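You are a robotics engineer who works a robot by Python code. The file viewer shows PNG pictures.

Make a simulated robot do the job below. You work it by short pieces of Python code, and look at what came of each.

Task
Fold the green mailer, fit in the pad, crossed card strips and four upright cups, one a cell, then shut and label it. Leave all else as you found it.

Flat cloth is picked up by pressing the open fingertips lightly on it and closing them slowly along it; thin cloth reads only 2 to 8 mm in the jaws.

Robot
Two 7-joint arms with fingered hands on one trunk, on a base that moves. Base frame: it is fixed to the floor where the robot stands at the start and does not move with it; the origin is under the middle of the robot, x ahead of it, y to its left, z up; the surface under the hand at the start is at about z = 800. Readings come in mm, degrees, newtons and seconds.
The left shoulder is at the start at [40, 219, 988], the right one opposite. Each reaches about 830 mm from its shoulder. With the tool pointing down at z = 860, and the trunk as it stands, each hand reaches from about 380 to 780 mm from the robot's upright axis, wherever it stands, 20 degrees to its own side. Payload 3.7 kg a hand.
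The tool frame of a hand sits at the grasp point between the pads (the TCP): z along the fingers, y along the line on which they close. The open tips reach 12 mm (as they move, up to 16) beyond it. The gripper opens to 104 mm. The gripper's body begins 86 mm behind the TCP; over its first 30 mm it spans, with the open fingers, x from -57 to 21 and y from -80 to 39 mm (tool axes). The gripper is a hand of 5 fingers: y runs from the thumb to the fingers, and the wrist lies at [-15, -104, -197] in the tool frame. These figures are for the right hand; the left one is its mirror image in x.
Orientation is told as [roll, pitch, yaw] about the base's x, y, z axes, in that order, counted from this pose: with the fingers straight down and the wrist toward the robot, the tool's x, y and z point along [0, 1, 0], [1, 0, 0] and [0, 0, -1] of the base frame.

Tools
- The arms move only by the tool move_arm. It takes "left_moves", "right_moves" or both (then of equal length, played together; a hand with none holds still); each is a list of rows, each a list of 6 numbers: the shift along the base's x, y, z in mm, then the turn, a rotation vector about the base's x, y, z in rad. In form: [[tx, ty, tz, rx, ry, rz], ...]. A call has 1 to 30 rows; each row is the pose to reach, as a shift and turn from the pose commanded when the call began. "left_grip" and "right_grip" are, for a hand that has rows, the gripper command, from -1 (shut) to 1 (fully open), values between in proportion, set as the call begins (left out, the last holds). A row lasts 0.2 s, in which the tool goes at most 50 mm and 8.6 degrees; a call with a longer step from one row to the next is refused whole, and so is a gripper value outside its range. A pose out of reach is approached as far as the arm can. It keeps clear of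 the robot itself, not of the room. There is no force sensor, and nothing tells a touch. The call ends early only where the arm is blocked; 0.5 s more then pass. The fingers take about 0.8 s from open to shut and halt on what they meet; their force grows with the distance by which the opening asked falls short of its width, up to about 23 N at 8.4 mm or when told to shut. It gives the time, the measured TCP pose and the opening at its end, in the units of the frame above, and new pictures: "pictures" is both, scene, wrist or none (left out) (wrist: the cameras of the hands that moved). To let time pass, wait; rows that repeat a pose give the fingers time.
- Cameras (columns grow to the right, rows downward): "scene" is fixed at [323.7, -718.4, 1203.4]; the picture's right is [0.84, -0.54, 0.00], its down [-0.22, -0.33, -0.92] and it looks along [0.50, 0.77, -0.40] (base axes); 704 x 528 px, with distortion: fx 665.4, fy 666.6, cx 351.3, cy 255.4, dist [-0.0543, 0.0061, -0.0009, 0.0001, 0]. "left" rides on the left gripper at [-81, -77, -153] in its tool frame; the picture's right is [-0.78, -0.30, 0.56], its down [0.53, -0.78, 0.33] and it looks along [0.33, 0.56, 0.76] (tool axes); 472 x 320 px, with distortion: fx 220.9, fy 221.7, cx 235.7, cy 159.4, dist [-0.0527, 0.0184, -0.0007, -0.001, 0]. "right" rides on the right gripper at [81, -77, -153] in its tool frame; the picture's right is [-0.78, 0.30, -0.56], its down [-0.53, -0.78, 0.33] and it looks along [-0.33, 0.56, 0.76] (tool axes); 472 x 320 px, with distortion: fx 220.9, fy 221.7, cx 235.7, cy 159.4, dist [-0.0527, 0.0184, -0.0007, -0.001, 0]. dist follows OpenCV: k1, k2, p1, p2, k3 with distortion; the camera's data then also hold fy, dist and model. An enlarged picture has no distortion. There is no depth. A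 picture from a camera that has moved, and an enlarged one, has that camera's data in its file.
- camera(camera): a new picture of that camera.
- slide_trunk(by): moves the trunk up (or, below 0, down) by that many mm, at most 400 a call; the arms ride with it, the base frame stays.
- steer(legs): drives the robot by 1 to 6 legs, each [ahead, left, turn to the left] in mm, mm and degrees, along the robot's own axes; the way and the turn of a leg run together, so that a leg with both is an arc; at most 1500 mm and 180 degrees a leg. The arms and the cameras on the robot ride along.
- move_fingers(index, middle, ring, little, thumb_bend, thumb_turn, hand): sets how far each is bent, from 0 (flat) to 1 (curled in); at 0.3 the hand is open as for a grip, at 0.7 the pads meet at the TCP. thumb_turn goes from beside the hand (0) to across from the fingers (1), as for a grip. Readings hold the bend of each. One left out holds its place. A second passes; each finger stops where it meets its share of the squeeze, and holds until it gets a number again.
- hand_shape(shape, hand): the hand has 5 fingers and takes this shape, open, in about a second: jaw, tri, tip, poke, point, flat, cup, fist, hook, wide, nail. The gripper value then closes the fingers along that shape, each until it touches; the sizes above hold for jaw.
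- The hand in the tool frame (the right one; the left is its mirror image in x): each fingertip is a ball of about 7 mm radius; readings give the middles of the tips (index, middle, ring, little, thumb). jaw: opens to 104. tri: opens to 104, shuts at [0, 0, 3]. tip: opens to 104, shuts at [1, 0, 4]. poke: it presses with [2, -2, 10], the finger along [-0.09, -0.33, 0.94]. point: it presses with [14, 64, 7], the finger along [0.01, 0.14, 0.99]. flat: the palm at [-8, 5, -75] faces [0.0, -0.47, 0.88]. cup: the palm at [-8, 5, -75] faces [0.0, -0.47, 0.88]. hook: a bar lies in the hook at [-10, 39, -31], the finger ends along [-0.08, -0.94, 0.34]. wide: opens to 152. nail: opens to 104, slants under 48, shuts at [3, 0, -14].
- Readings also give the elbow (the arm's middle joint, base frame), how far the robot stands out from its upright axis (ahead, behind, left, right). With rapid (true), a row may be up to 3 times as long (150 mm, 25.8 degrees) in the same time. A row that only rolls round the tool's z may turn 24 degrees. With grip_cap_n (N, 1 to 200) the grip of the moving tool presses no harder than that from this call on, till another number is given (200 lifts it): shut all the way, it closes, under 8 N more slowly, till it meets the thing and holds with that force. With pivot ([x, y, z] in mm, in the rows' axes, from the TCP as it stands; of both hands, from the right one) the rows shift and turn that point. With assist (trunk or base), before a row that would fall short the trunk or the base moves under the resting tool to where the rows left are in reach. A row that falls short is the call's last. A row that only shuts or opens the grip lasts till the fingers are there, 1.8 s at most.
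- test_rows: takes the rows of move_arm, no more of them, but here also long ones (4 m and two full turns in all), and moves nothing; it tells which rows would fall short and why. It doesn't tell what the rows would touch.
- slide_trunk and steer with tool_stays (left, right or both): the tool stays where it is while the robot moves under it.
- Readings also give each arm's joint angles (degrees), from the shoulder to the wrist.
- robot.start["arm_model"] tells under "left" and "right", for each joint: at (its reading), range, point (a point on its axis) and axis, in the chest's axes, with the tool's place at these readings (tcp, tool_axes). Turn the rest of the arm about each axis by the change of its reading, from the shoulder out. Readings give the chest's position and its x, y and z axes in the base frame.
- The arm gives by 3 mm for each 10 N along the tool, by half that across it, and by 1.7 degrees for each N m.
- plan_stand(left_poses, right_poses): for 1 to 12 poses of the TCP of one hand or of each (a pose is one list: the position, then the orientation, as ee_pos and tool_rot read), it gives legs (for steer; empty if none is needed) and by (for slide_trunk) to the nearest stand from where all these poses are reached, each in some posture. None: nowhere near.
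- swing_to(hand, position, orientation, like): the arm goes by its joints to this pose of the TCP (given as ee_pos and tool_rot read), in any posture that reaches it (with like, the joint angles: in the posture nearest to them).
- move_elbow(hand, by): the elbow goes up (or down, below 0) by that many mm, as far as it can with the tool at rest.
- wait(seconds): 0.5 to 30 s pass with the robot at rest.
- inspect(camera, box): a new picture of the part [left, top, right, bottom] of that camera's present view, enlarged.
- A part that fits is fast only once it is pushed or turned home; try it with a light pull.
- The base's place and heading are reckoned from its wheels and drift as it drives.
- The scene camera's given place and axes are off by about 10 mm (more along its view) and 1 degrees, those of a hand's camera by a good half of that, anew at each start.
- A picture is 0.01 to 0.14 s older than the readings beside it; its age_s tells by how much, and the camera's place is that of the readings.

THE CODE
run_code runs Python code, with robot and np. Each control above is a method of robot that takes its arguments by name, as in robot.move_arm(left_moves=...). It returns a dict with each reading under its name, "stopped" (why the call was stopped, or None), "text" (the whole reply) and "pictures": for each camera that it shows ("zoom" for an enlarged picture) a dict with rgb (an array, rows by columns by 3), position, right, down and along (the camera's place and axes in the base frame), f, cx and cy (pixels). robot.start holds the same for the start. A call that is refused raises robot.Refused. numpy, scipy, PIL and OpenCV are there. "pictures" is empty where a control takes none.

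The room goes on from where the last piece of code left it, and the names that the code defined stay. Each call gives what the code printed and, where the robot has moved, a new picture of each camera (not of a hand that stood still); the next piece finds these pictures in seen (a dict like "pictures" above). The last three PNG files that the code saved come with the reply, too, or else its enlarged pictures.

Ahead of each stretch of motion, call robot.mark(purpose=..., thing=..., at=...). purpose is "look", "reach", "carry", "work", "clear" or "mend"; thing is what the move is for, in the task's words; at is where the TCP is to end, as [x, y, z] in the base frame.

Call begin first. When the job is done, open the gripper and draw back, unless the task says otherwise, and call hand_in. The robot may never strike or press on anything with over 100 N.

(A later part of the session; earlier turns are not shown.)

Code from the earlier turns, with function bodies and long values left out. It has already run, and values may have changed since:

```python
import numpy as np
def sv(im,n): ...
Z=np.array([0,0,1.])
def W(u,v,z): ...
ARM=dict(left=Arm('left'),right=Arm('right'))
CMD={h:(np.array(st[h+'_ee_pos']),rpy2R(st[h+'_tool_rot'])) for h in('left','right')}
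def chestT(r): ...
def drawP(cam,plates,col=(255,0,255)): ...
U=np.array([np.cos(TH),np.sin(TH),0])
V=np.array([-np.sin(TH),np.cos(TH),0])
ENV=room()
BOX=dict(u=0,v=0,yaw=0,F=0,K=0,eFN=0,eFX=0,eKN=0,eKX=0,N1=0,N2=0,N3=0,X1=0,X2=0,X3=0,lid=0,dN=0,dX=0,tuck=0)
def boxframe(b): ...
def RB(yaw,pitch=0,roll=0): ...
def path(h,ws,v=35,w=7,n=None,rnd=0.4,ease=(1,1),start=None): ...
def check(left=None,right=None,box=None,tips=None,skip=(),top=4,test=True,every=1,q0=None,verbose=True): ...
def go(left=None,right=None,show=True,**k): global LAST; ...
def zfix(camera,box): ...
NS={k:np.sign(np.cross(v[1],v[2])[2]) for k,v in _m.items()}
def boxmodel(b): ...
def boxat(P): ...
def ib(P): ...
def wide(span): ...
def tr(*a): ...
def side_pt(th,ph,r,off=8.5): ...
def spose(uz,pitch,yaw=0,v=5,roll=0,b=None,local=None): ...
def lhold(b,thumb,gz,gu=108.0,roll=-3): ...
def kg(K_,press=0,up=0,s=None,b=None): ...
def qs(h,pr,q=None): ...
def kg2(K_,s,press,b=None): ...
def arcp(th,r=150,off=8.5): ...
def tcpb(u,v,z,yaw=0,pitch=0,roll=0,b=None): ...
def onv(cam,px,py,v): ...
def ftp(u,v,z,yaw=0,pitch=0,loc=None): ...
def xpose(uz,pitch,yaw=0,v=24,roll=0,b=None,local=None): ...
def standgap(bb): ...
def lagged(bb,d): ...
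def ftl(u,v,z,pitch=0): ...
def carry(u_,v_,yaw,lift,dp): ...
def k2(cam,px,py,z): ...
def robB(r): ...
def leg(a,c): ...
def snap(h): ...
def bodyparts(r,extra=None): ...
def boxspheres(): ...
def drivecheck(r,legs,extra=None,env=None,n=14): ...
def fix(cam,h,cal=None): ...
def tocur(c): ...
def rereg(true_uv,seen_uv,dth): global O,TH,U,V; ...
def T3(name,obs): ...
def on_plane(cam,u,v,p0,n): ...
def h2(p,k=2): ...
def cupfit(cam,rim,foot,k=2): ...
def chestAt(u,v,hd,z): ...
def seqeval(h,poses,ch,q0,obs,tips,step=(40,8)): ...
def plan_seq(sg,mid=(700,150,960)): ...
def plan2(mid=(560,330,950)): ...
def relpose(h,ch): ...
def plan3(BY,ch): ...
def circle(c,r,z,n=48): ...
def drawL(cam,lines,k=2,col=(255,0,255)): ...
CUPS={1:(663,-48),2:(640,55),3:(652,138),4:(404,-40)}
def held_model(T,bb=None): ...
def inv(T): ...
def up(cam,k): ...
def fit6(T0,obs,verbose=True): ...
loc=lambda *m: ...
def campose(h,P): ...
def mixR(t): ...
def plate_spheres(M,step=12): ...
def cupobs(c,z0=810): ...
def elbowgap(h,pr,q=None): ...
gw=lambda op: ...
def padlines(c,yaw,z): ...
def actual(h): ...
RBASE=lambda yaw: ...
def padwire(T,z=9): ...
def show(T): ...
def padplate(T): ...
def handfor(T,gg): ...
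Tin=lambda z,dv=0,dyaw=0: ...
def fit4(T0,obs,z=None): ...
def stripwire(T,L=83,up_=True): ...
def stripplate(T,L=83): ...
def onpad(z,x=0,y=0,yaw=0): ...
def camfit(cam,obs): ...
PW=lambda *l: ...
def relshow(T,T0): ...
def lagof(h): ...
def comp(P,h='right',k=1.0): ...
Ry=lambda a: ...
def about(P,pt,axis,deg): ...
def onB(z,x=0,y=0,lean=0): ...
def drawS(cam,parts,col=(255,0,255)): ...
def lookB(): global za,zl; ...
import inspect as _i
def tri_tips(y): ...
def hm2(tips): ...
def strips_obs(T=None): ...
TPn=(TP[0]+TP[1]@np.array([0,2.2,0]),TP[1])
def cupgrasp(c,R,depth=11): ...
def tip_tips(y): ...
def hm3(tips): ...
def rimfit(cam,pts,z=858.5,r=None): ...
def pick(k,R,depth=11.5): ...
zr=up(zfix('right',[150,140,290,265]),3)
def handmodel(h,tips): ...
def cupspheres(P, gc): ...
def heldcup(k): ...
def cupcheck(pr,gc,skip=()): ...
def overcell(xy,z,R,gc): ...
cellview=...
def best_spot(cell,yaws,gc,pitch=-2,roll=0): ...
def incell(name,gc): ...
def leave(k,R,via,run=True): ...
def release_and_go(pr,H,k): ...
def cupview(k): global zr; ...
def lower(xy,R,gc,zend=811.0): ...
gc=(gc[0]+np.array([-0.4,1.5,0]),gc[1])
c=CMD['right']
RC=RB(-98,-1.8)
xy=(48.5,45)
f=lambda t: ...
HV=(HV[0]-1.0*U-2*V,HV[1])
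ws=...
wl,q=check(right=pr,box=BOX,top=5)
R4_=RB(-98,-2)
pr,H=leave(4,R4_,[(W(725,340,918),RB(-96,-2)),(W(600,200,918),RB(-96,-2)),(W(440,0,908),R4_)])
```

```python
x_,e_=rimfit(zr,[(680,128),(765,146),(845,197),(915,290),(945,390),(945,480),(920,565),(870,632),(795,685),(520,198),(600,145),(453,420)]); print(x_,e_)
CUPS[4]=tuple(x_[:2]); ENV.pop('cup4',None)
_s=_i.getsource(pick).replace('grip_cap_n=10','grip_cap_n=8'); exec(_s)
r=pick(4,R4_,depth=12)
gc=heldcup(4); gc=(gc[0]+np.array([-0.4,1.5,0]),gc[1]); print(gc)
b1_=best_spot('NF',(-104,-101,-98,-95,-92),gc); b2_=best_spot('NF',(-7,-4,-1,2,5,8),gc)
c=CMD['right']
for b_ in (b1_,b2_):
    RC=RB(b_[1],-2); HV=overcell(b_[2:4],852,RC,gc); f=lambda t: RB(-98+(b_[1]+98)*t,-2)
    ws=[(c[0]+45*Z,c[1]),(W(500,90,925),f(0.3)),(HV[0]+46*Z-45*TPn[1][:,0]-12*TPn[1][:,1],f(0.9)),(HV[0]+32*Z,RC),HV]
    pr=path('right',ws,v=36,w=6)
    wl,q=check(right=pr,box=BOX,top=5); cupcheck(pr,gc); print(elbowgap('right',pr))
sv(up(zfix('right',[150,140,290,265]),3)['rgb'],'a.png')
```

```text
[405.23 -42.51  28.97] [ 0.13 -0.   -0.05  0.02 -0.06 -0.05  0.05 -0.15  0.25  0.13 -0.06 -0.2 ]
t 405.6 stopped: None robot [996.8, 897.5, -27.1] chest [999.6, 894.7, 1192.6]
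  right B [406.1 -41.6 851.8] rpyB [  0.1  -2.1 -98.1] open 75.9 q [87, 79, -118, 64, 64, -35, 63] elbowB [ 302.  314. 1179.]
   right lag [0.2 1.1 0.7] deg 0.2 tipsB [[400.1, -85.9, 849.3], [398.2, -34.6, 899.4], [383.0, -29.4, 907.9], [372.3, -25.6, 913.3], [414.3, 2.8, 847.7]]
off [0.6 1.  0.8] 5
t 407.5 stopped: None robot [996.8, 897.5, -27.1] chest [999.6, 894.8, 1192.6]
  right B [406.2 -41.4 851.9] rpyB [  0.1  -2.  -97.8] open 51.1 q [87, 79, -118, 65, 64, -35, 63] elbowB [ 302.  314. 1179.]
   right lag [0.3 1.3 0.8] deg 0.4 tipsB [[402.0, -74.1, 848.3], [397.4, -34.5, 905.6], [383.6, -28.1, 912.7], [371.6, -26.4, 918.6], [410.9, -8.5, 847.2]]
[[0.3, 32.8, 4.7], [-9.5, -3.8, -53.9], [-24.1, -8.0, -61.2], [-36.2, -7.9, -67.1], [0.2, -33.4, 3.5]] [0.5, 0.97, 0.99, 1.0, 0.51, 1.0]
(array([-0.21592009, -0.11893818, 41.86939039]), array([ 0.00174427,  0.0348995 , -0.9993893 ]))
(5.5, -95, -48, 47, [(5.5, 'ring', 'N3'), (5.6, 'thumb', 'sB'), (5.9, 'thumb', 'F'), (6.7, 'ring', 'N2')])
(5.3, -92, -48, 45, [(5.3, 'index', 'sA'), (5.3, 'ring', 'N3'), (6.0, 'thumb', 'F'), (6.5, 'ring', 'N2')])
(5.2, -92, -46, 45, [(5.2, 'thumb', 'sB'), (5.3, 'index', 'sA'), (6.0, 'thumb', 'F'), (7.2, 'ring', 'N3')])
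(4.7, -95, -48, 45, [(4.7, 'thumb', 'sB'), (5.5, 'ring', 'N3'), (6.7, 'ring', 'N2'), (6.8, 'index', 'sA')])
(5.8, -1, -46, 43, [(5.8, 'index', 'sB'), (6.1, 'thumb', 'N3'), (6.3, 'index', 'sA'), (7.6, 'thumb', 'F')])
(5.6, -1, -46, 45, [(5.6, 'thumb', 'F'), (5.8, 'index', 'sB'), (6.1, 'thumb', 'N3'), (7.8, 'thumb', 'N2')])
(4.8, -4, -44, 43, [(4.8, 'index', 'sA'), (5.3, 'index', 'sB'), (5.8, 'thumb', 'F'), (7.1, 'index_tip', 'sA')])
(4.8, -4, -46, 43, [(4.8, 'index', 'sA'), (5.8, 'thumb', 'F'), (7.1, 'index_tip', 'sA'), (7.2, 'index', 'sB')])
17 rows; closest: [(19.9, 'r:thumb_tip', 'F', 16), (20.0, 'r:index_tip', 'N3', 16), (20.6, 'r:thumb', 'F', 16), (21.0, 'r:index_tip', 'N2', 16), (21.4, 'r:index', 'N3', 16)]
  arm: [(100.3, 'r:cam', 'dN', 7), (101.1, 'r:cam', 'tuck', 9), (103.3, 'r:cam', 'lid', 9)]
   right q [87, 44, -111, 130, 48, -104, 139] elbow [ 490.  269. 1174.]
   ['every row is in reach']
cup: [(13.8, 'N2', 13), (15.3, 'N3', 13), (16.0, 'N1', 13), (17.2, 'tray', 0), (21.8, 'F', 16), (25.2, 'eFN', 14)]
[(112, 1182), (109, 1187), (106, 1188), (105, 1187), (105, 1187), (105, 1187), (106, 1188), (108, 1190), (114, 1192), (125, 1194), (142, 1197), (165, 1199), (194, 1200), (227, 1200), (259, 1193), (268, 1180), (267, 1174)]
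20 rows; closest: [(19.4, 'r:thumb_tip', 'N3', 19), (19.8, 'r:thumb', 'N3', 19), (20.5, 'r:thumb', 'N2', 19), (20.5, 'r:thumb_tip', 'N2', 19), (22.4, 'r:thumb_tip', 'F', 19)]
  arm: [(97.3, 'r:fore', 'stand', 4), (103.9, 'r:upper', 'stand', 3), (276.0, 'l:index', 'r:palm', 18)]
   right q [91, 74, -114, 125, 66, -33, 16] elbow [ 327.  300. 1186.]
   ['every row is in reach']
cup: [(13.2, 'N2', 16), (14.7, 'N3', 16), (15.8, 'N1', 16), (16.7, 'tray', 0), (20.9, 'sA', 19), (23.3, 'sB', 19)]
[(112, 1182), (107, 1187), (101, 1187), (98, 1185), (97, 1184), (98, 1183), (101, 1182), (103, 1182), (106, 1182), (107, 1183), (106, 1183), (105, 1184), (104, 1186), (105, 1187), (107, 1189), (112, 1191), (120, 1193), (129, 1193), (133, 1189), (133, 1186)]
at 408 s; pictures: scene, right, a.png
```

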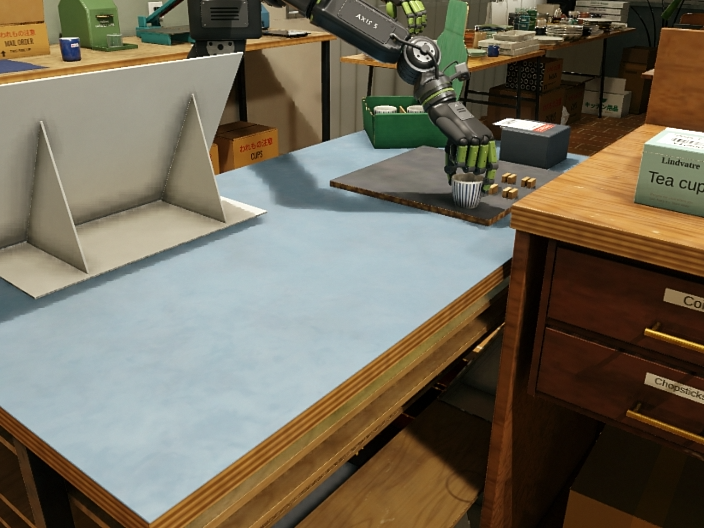

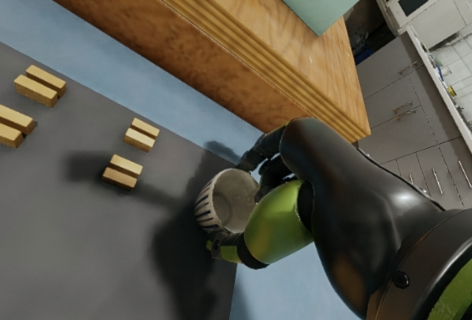

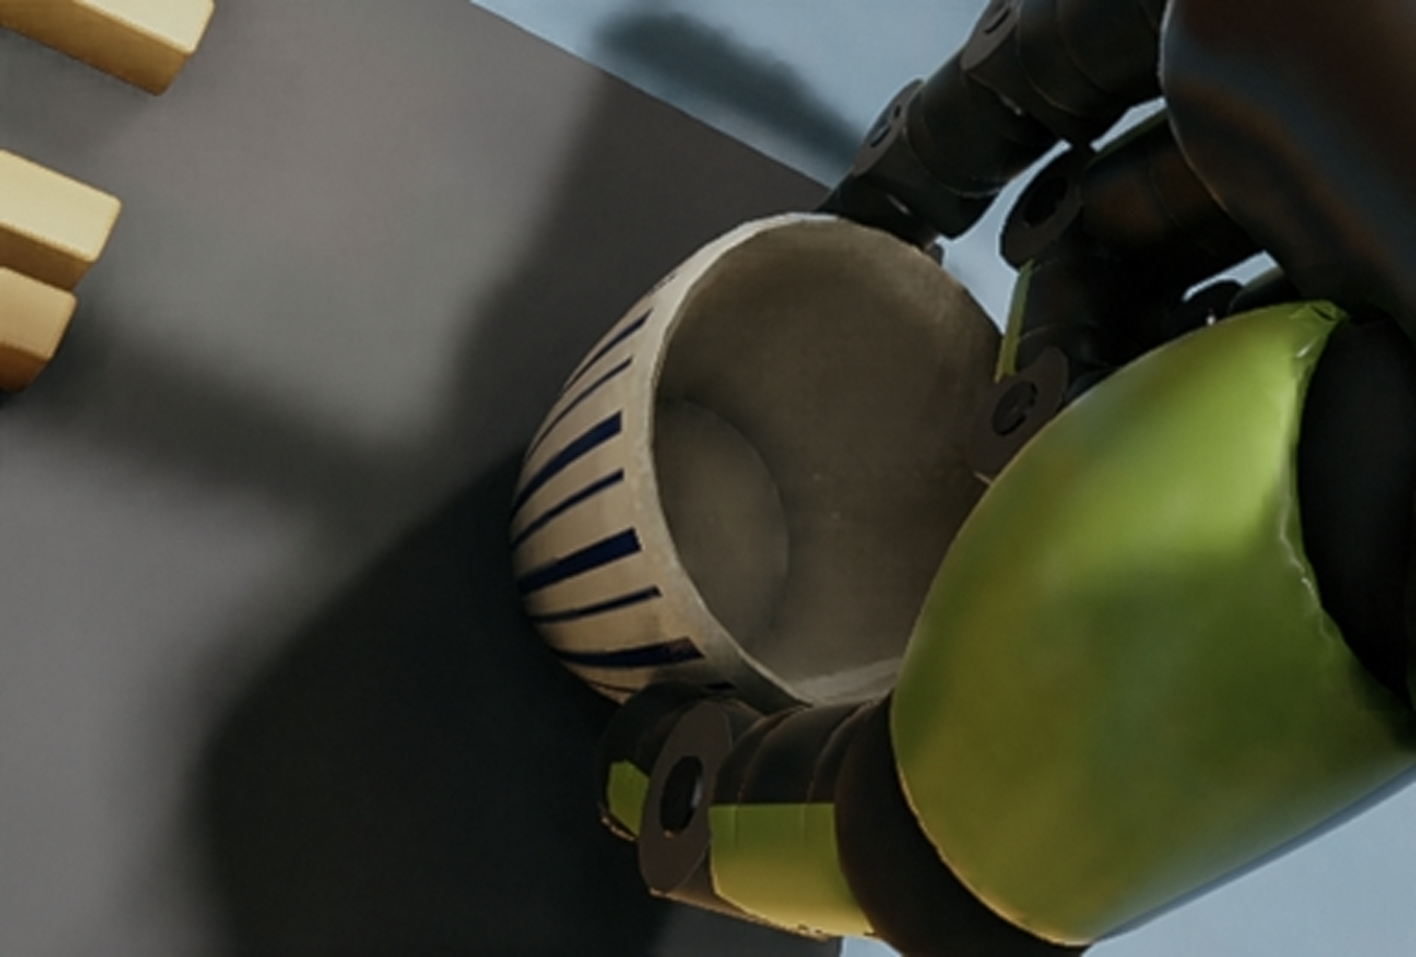

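```python
RC=RB(-92,-2); xy=(-47.5,44); f=lambda t: RB(-98+6*t,-2)
HV=overcell(xy,855,RC,gc); HV=(HV[0]-1.0*U-1*V,HV[1])
ws=[(c[0]+45*Z,c[1]),(W(500,90,925),f(0.3)),(HV[0]+46*Z-45*TPn[1][:,0]-12*TPn[1][:,1],f(0.9)),(HV[0]+32*Z,RC),HV]
pr=path('right',ws,v=34,w=6)
wl,q=check(right=pr,box=BOX,top=5); cupcheck(pr,gc)
if wl[0][0]>8:
    robot.mark(purpose='carry',thing='cup',at=overcell(xy,811.3,RC,gc)[0].tolist())
    r=go(right=pr); print(r['right_fingertips']); cellview()
```

```text
18 rows; closest: [(21.6, 'r:index_tip', 'N3', 17), (22.4, 'r:index_tip', 'N2', 17), (22.8, 'r:thumb_tip', 'F', 17), (23.5, 'r:index', 'N3', 17), (23.7, 'r:thumb', 'F', 17)]
  arm: [(102.2, 'r:cam', 'dN', 8), (102.4, 'r:cam', 'tuck', 10), (104.7, 'r:upper', 'stand', 4)]
   right q [88, 45, -111, 130, 46, -102, 136] elbow [ 483.  269. 1177.]
   ['every row is in reach']
cup: [(16.1, 'tray', 0), (16.5, 'N2', 14), (17.9, 'N3', 14), (18.6, 'N1', 14), (23.4, 'sA', 17), (27.0, 'eFN', 15)]
t 412.2 stopped: None robot [996.8, 897.5, -27.1] chest [1001.3, 896.4, 1191.7]
  right B [716.6 333.9 899.3] rpyB [  0.2  -2.1 -92. ] open 50.0 q [89, 45, -111, 131, 47, -102, 136] elbowB [ 487.  272. 1180.]
   right lag [3.6 1.4 2.5] deg 0.2 tipsB [[715.7, 301.0, 895.8], [707.5, 339.3, 956.5], [691.4, 342.0, 964.4], [679.6, 343.3, 969.1], [717.9, 367.1, 894.6]]
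[[0.3, 32.8, 4.7], [-9.0, -3.0, -57.4], [-25.2, -4.8, -65.4], [-37.0, -5.5, -70.2], [0.2, -33.4, 3.5]]
cup foot in pad axes [-45.2  42.3  56.1]
at 412 s; pictures: scene, right, a.png, b.png, c.png
```

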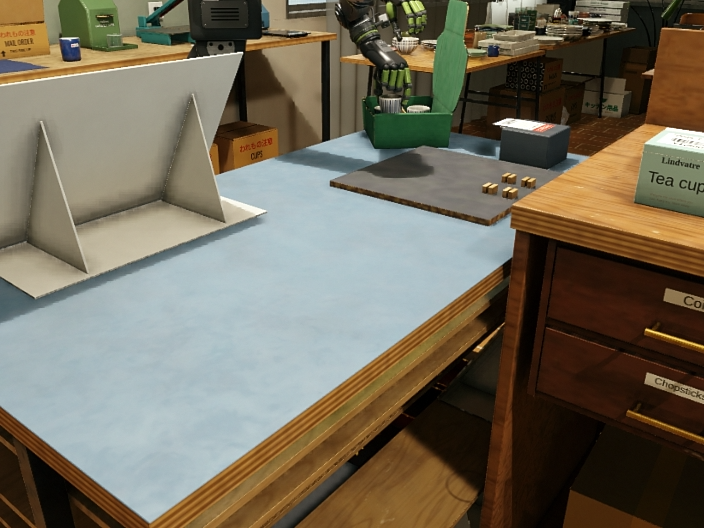

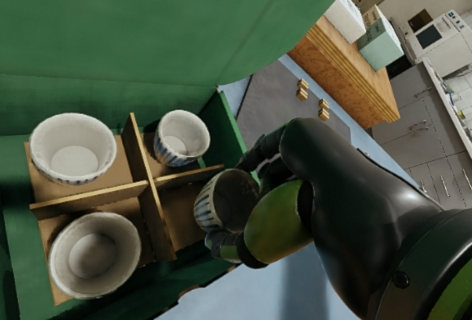

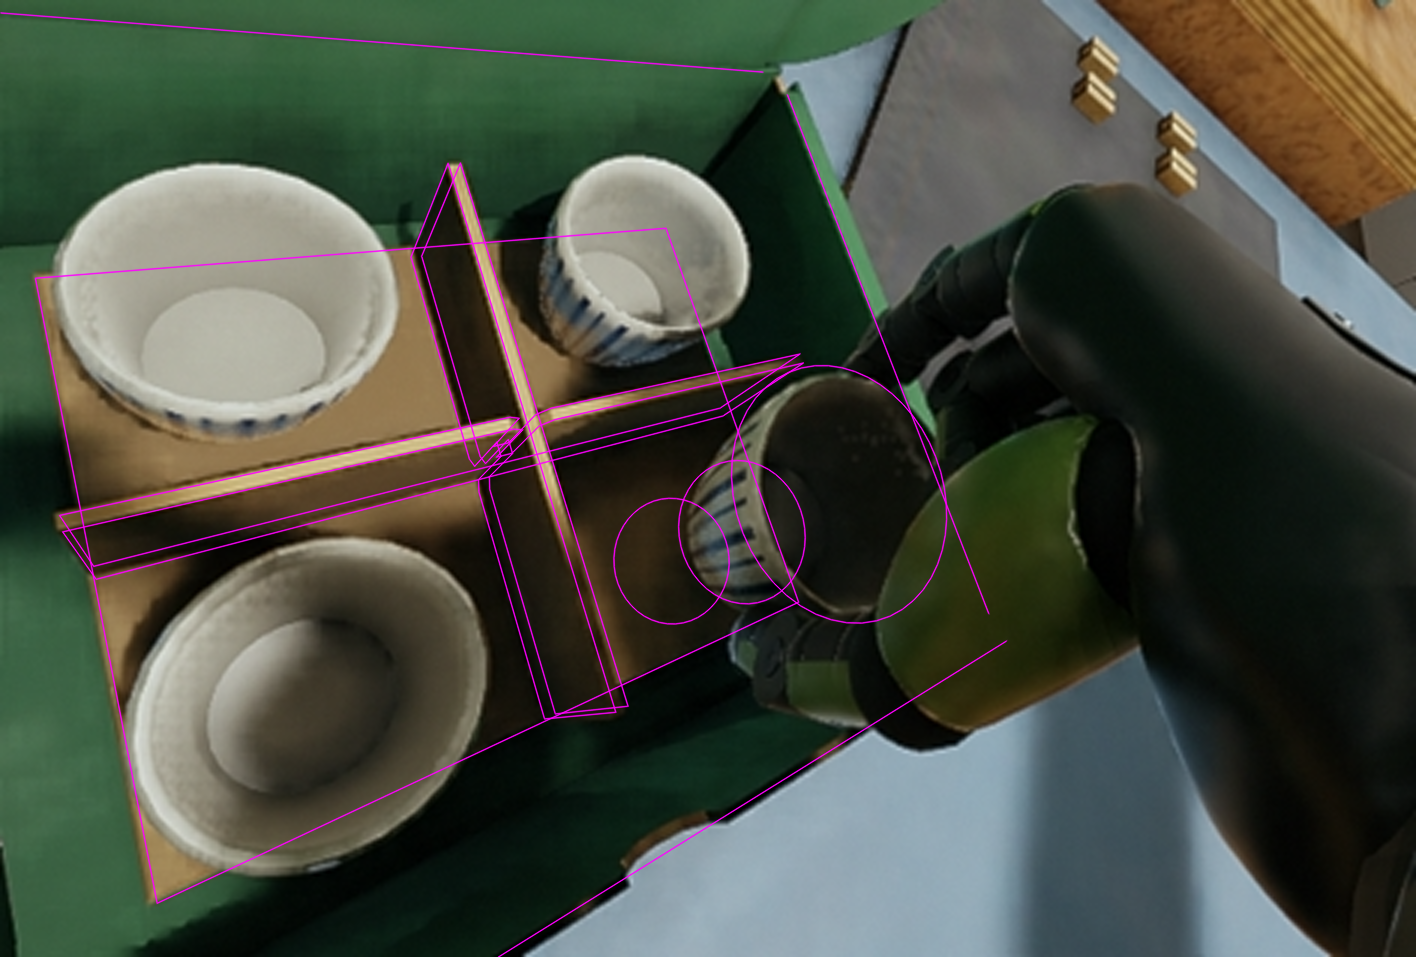

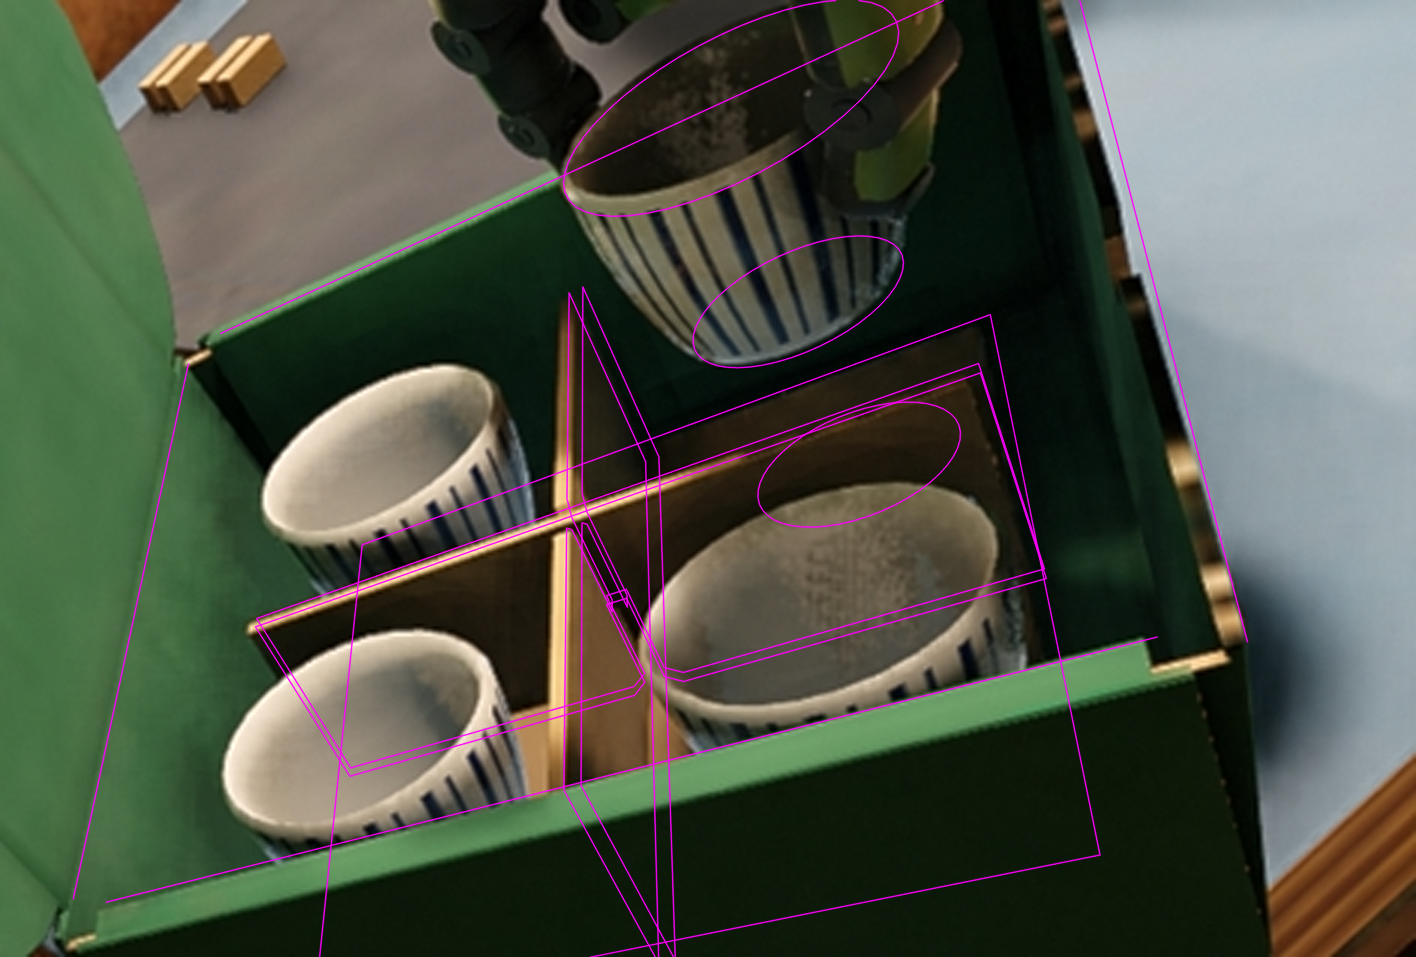

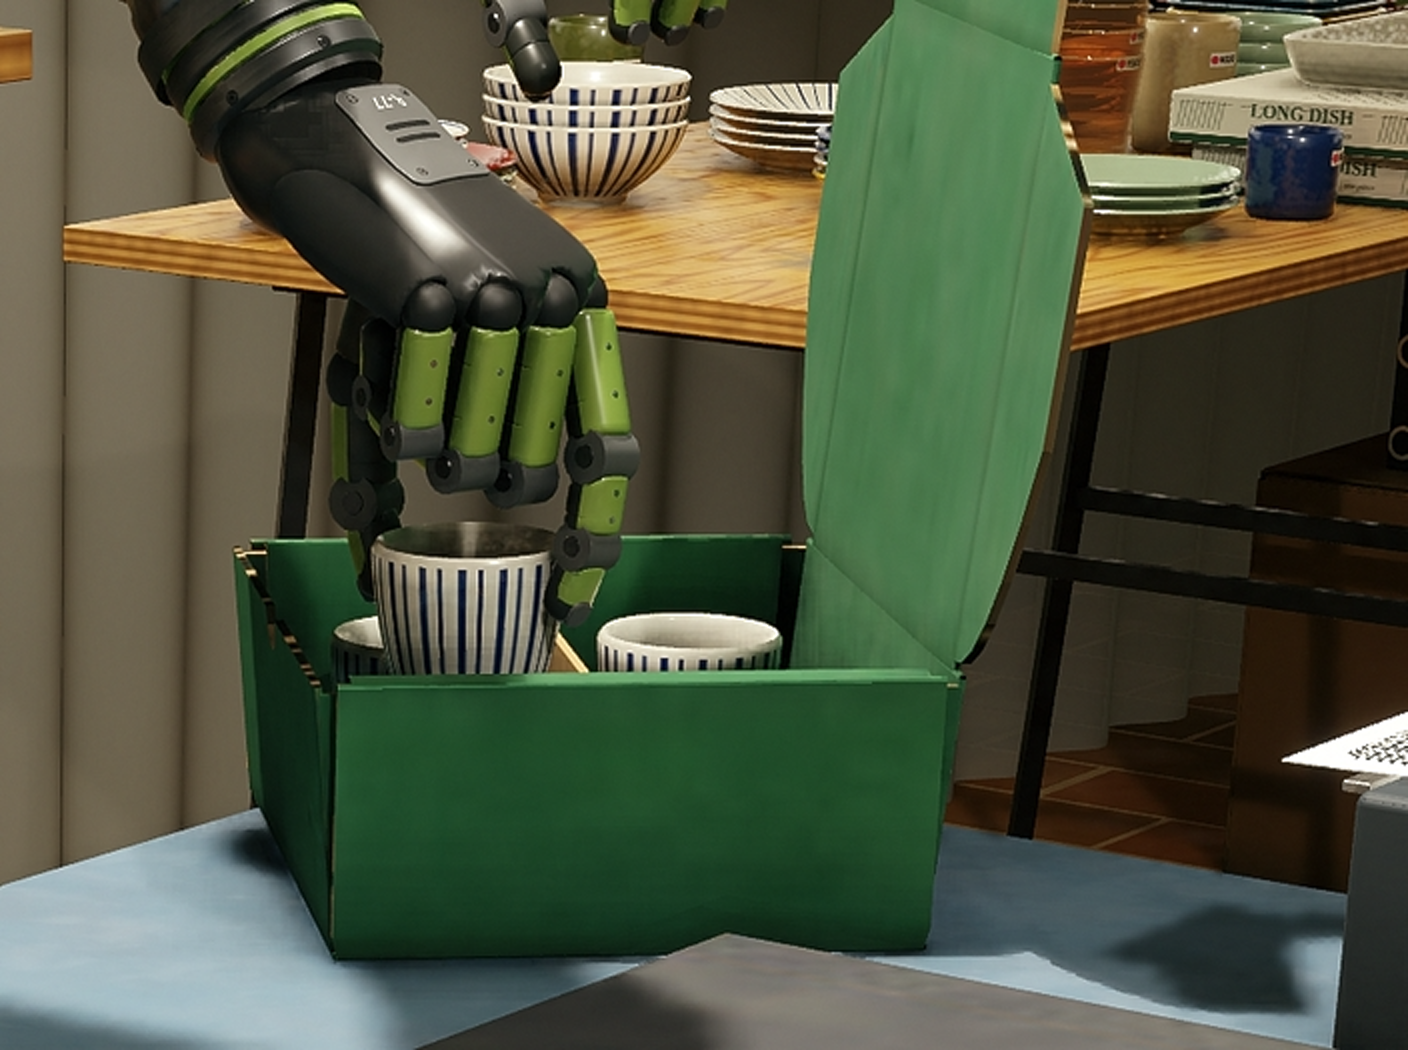

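```python
Gc=lower((-46.3,44),RC,gc,810.8); incell('NF',gc)
```

```text
t 413.5 stopped: None robot [996.8, 897.5, -27.1] chest [1001.0, 895.6, 1196.0]
  right B [712.4 333.6 852.7] rpyB [ -0.  -2. -92.] open 50.0 q [82, 44, -115, 126, 40, -99, 138] elbowB [ 491.  273. 1156.]
   right lag [0.5 0.4 1.8] deg 0.2 tipsB [[711.5, 300.6, 849.1], [703.5, 338.9, 910.0], [687.4, 341.5, 917.9], [675.7, 342.8, 922.7], [713.7, 366.8, 848.0]]
[[0.3, 32.8, 4.7], [-9.0, -3.0, -57.4], [-25.2, -4.8, -65.4], [-37.0, -5.5, -70.2], [0.2, -33.4, 3.5]]
cup foot in pad axes [-48.6  45.1   9.5]
at 414 s; pictures: scene, right, a.png, b.png, c.png
```

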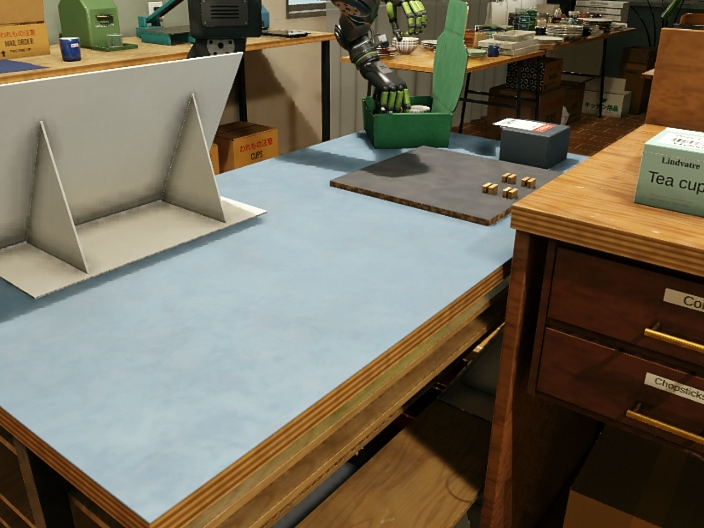

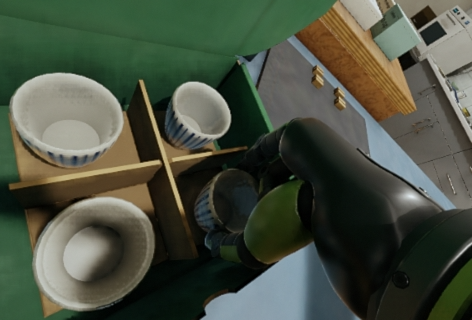

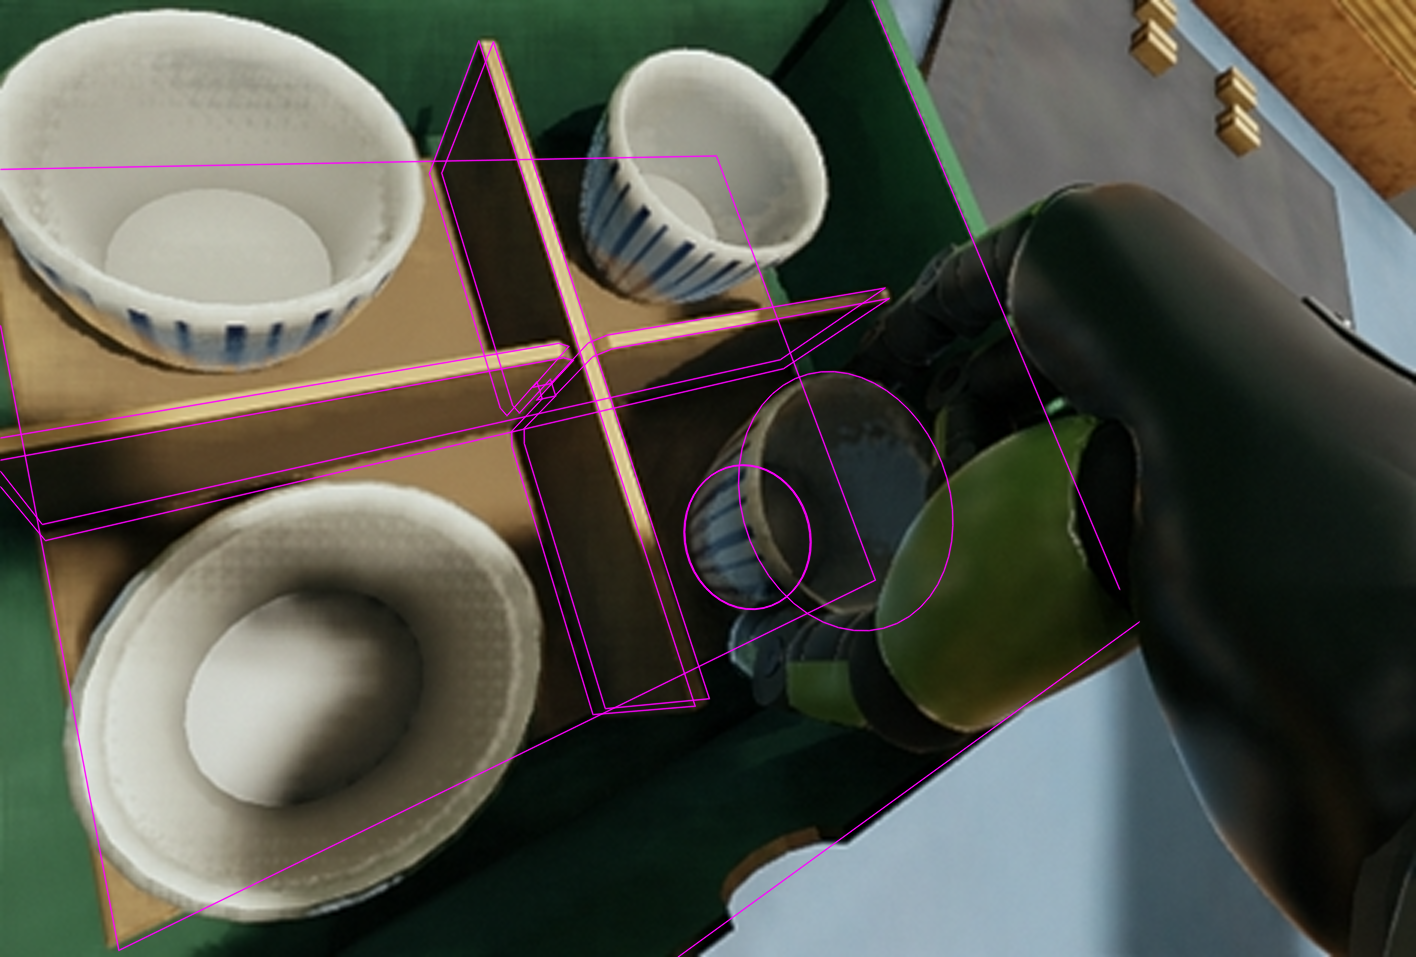

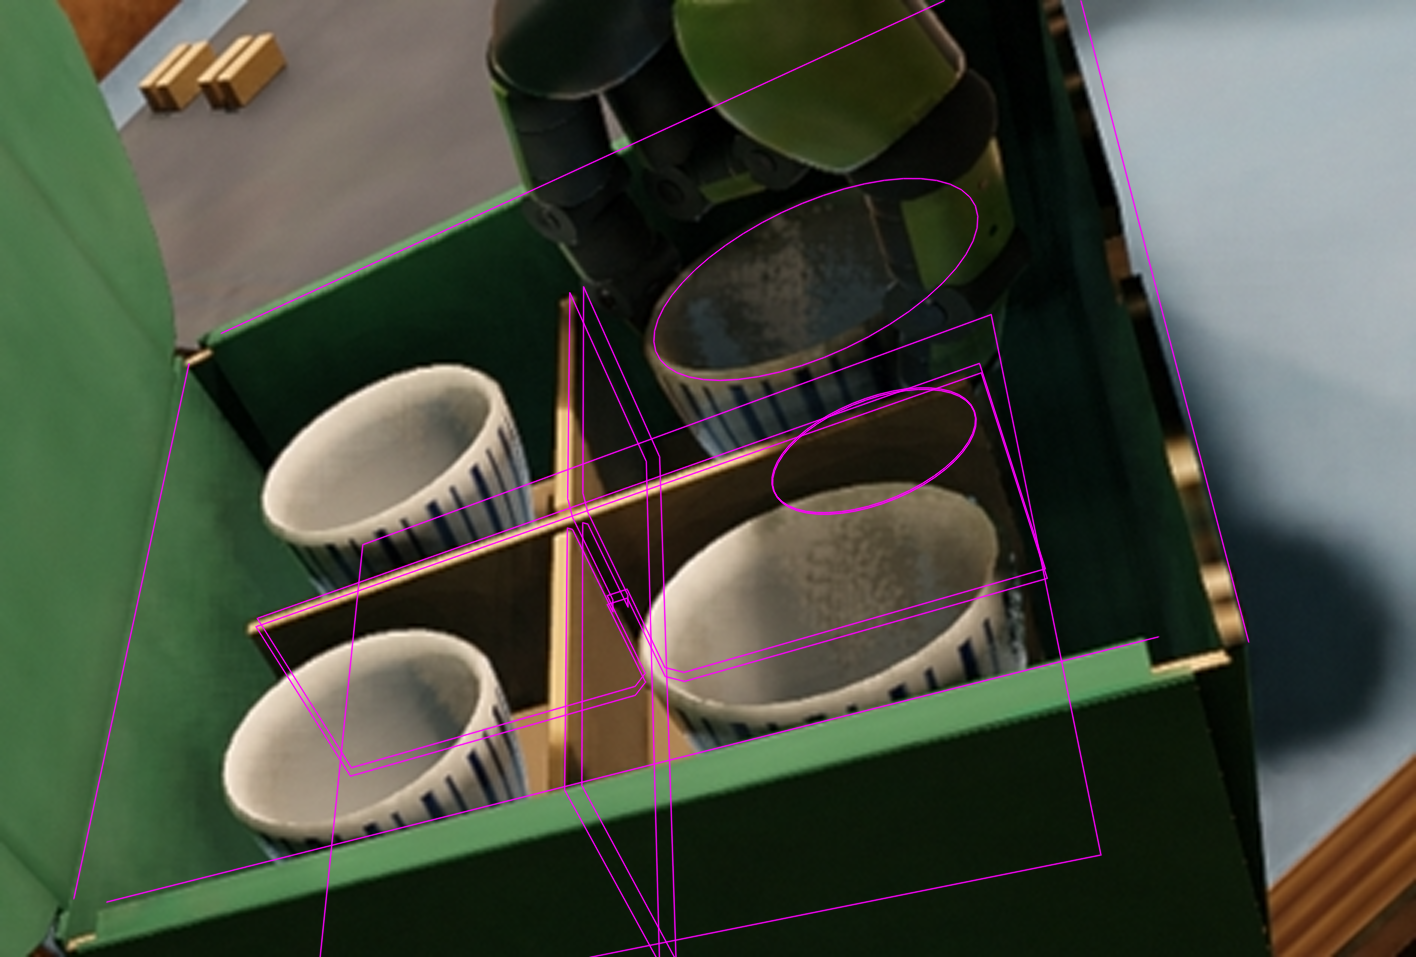

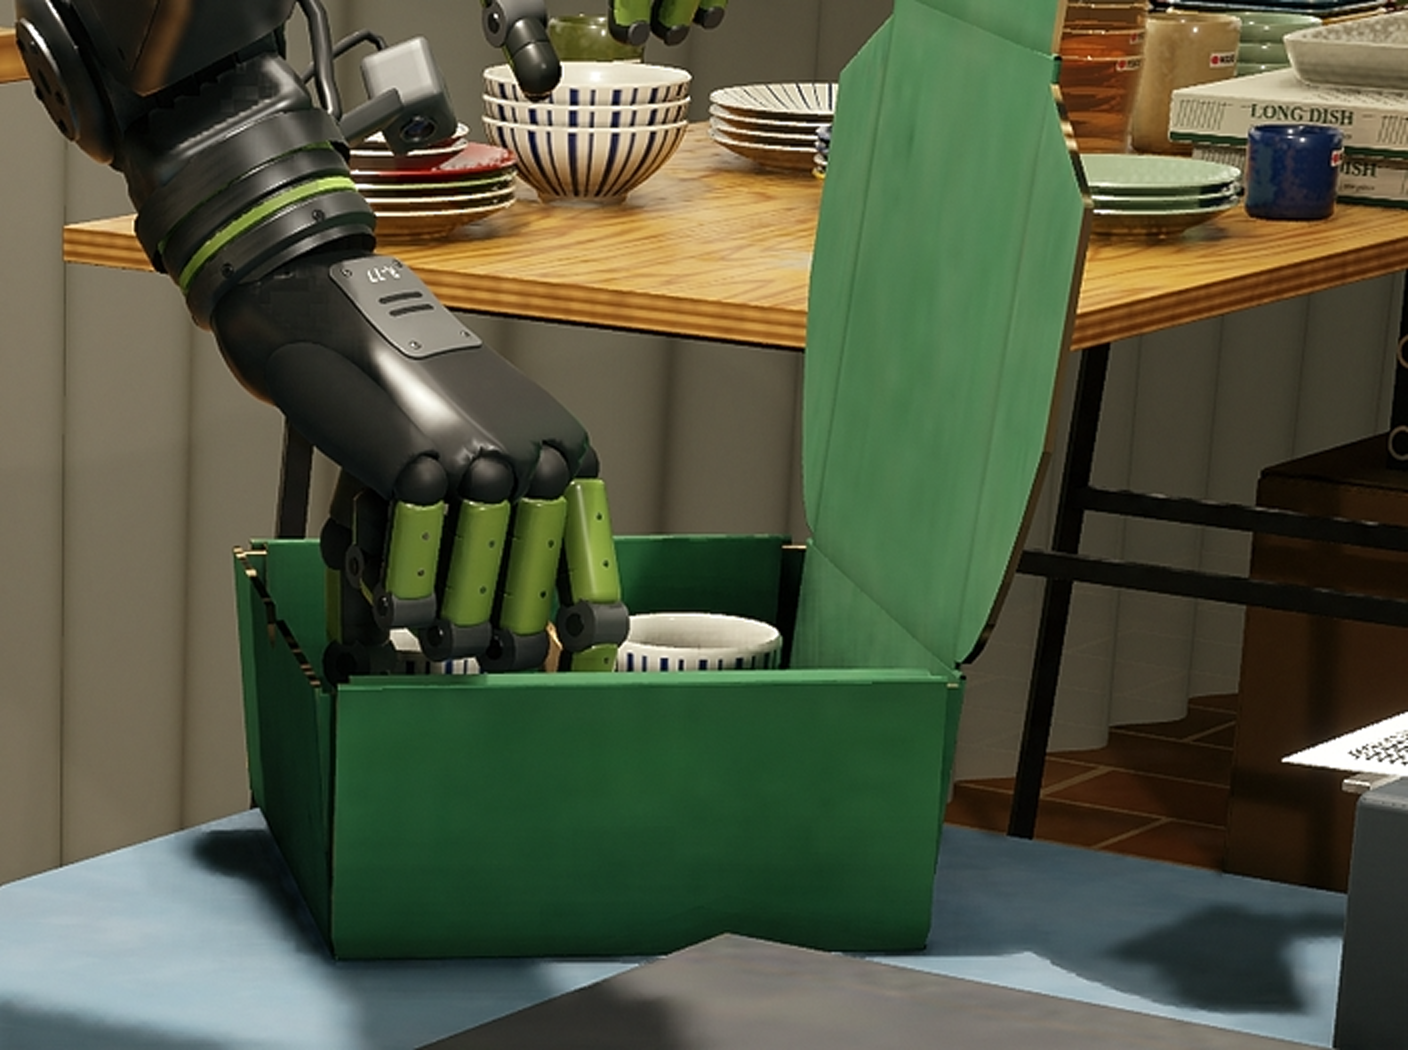

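```python
zs=up(zfix('scene',[340,0,500,160]),2); sv(drawP(zs,boxmodel(BOX))['rgb'],'a.png')
cl=fix(robot.camera(camera='left')['pictures']['left'],'left'); big=up(cl,3); sv(drawP(big,boxmodel(BOX))['rgb'],'b.png')
o,a,c_=boxframe(BOX); c,Rc=chestT(LAST)
for h in ARM: print(h,'shoulder',ib(Rc@ARM[h].pt[1]+c),'tcp',ib(actual(h)[0]))
print(ib(c)); print(NS)
```

```text
left shoulder [378.3 412.3 398.1] tcp [287.8 -44.1 218.6]
right shoulder [-59.6 393.9 398.2] tcp [-51.1  42.6  54.3]
[157.4 441.3 397.6]
{'base': np.float64(1.0), 'F': np.float64(1.0), 'eFN': np.float64(-1.0), 'eFX': np.float64(1.0), 'K': np.float64(-1.0), 'eKN': np.float64(1.0), 'eKX': np.float64(-1.0), 'lid': np.float64(-1.0), 'dN': np.float64(1.0), 'dX': np.float64(-1.0), 'tuck': np.float64(-1.0), 'N1': np.float64(-1.0), 'N2': np.float64(-1.0), 'N3': np.float64(-1.0), 'X1': np.float64(1.0), 'X2': np.float64(1.0), 'X3': np.float64(1.0)}
at 414 s; pictures: a.png, b.png
```

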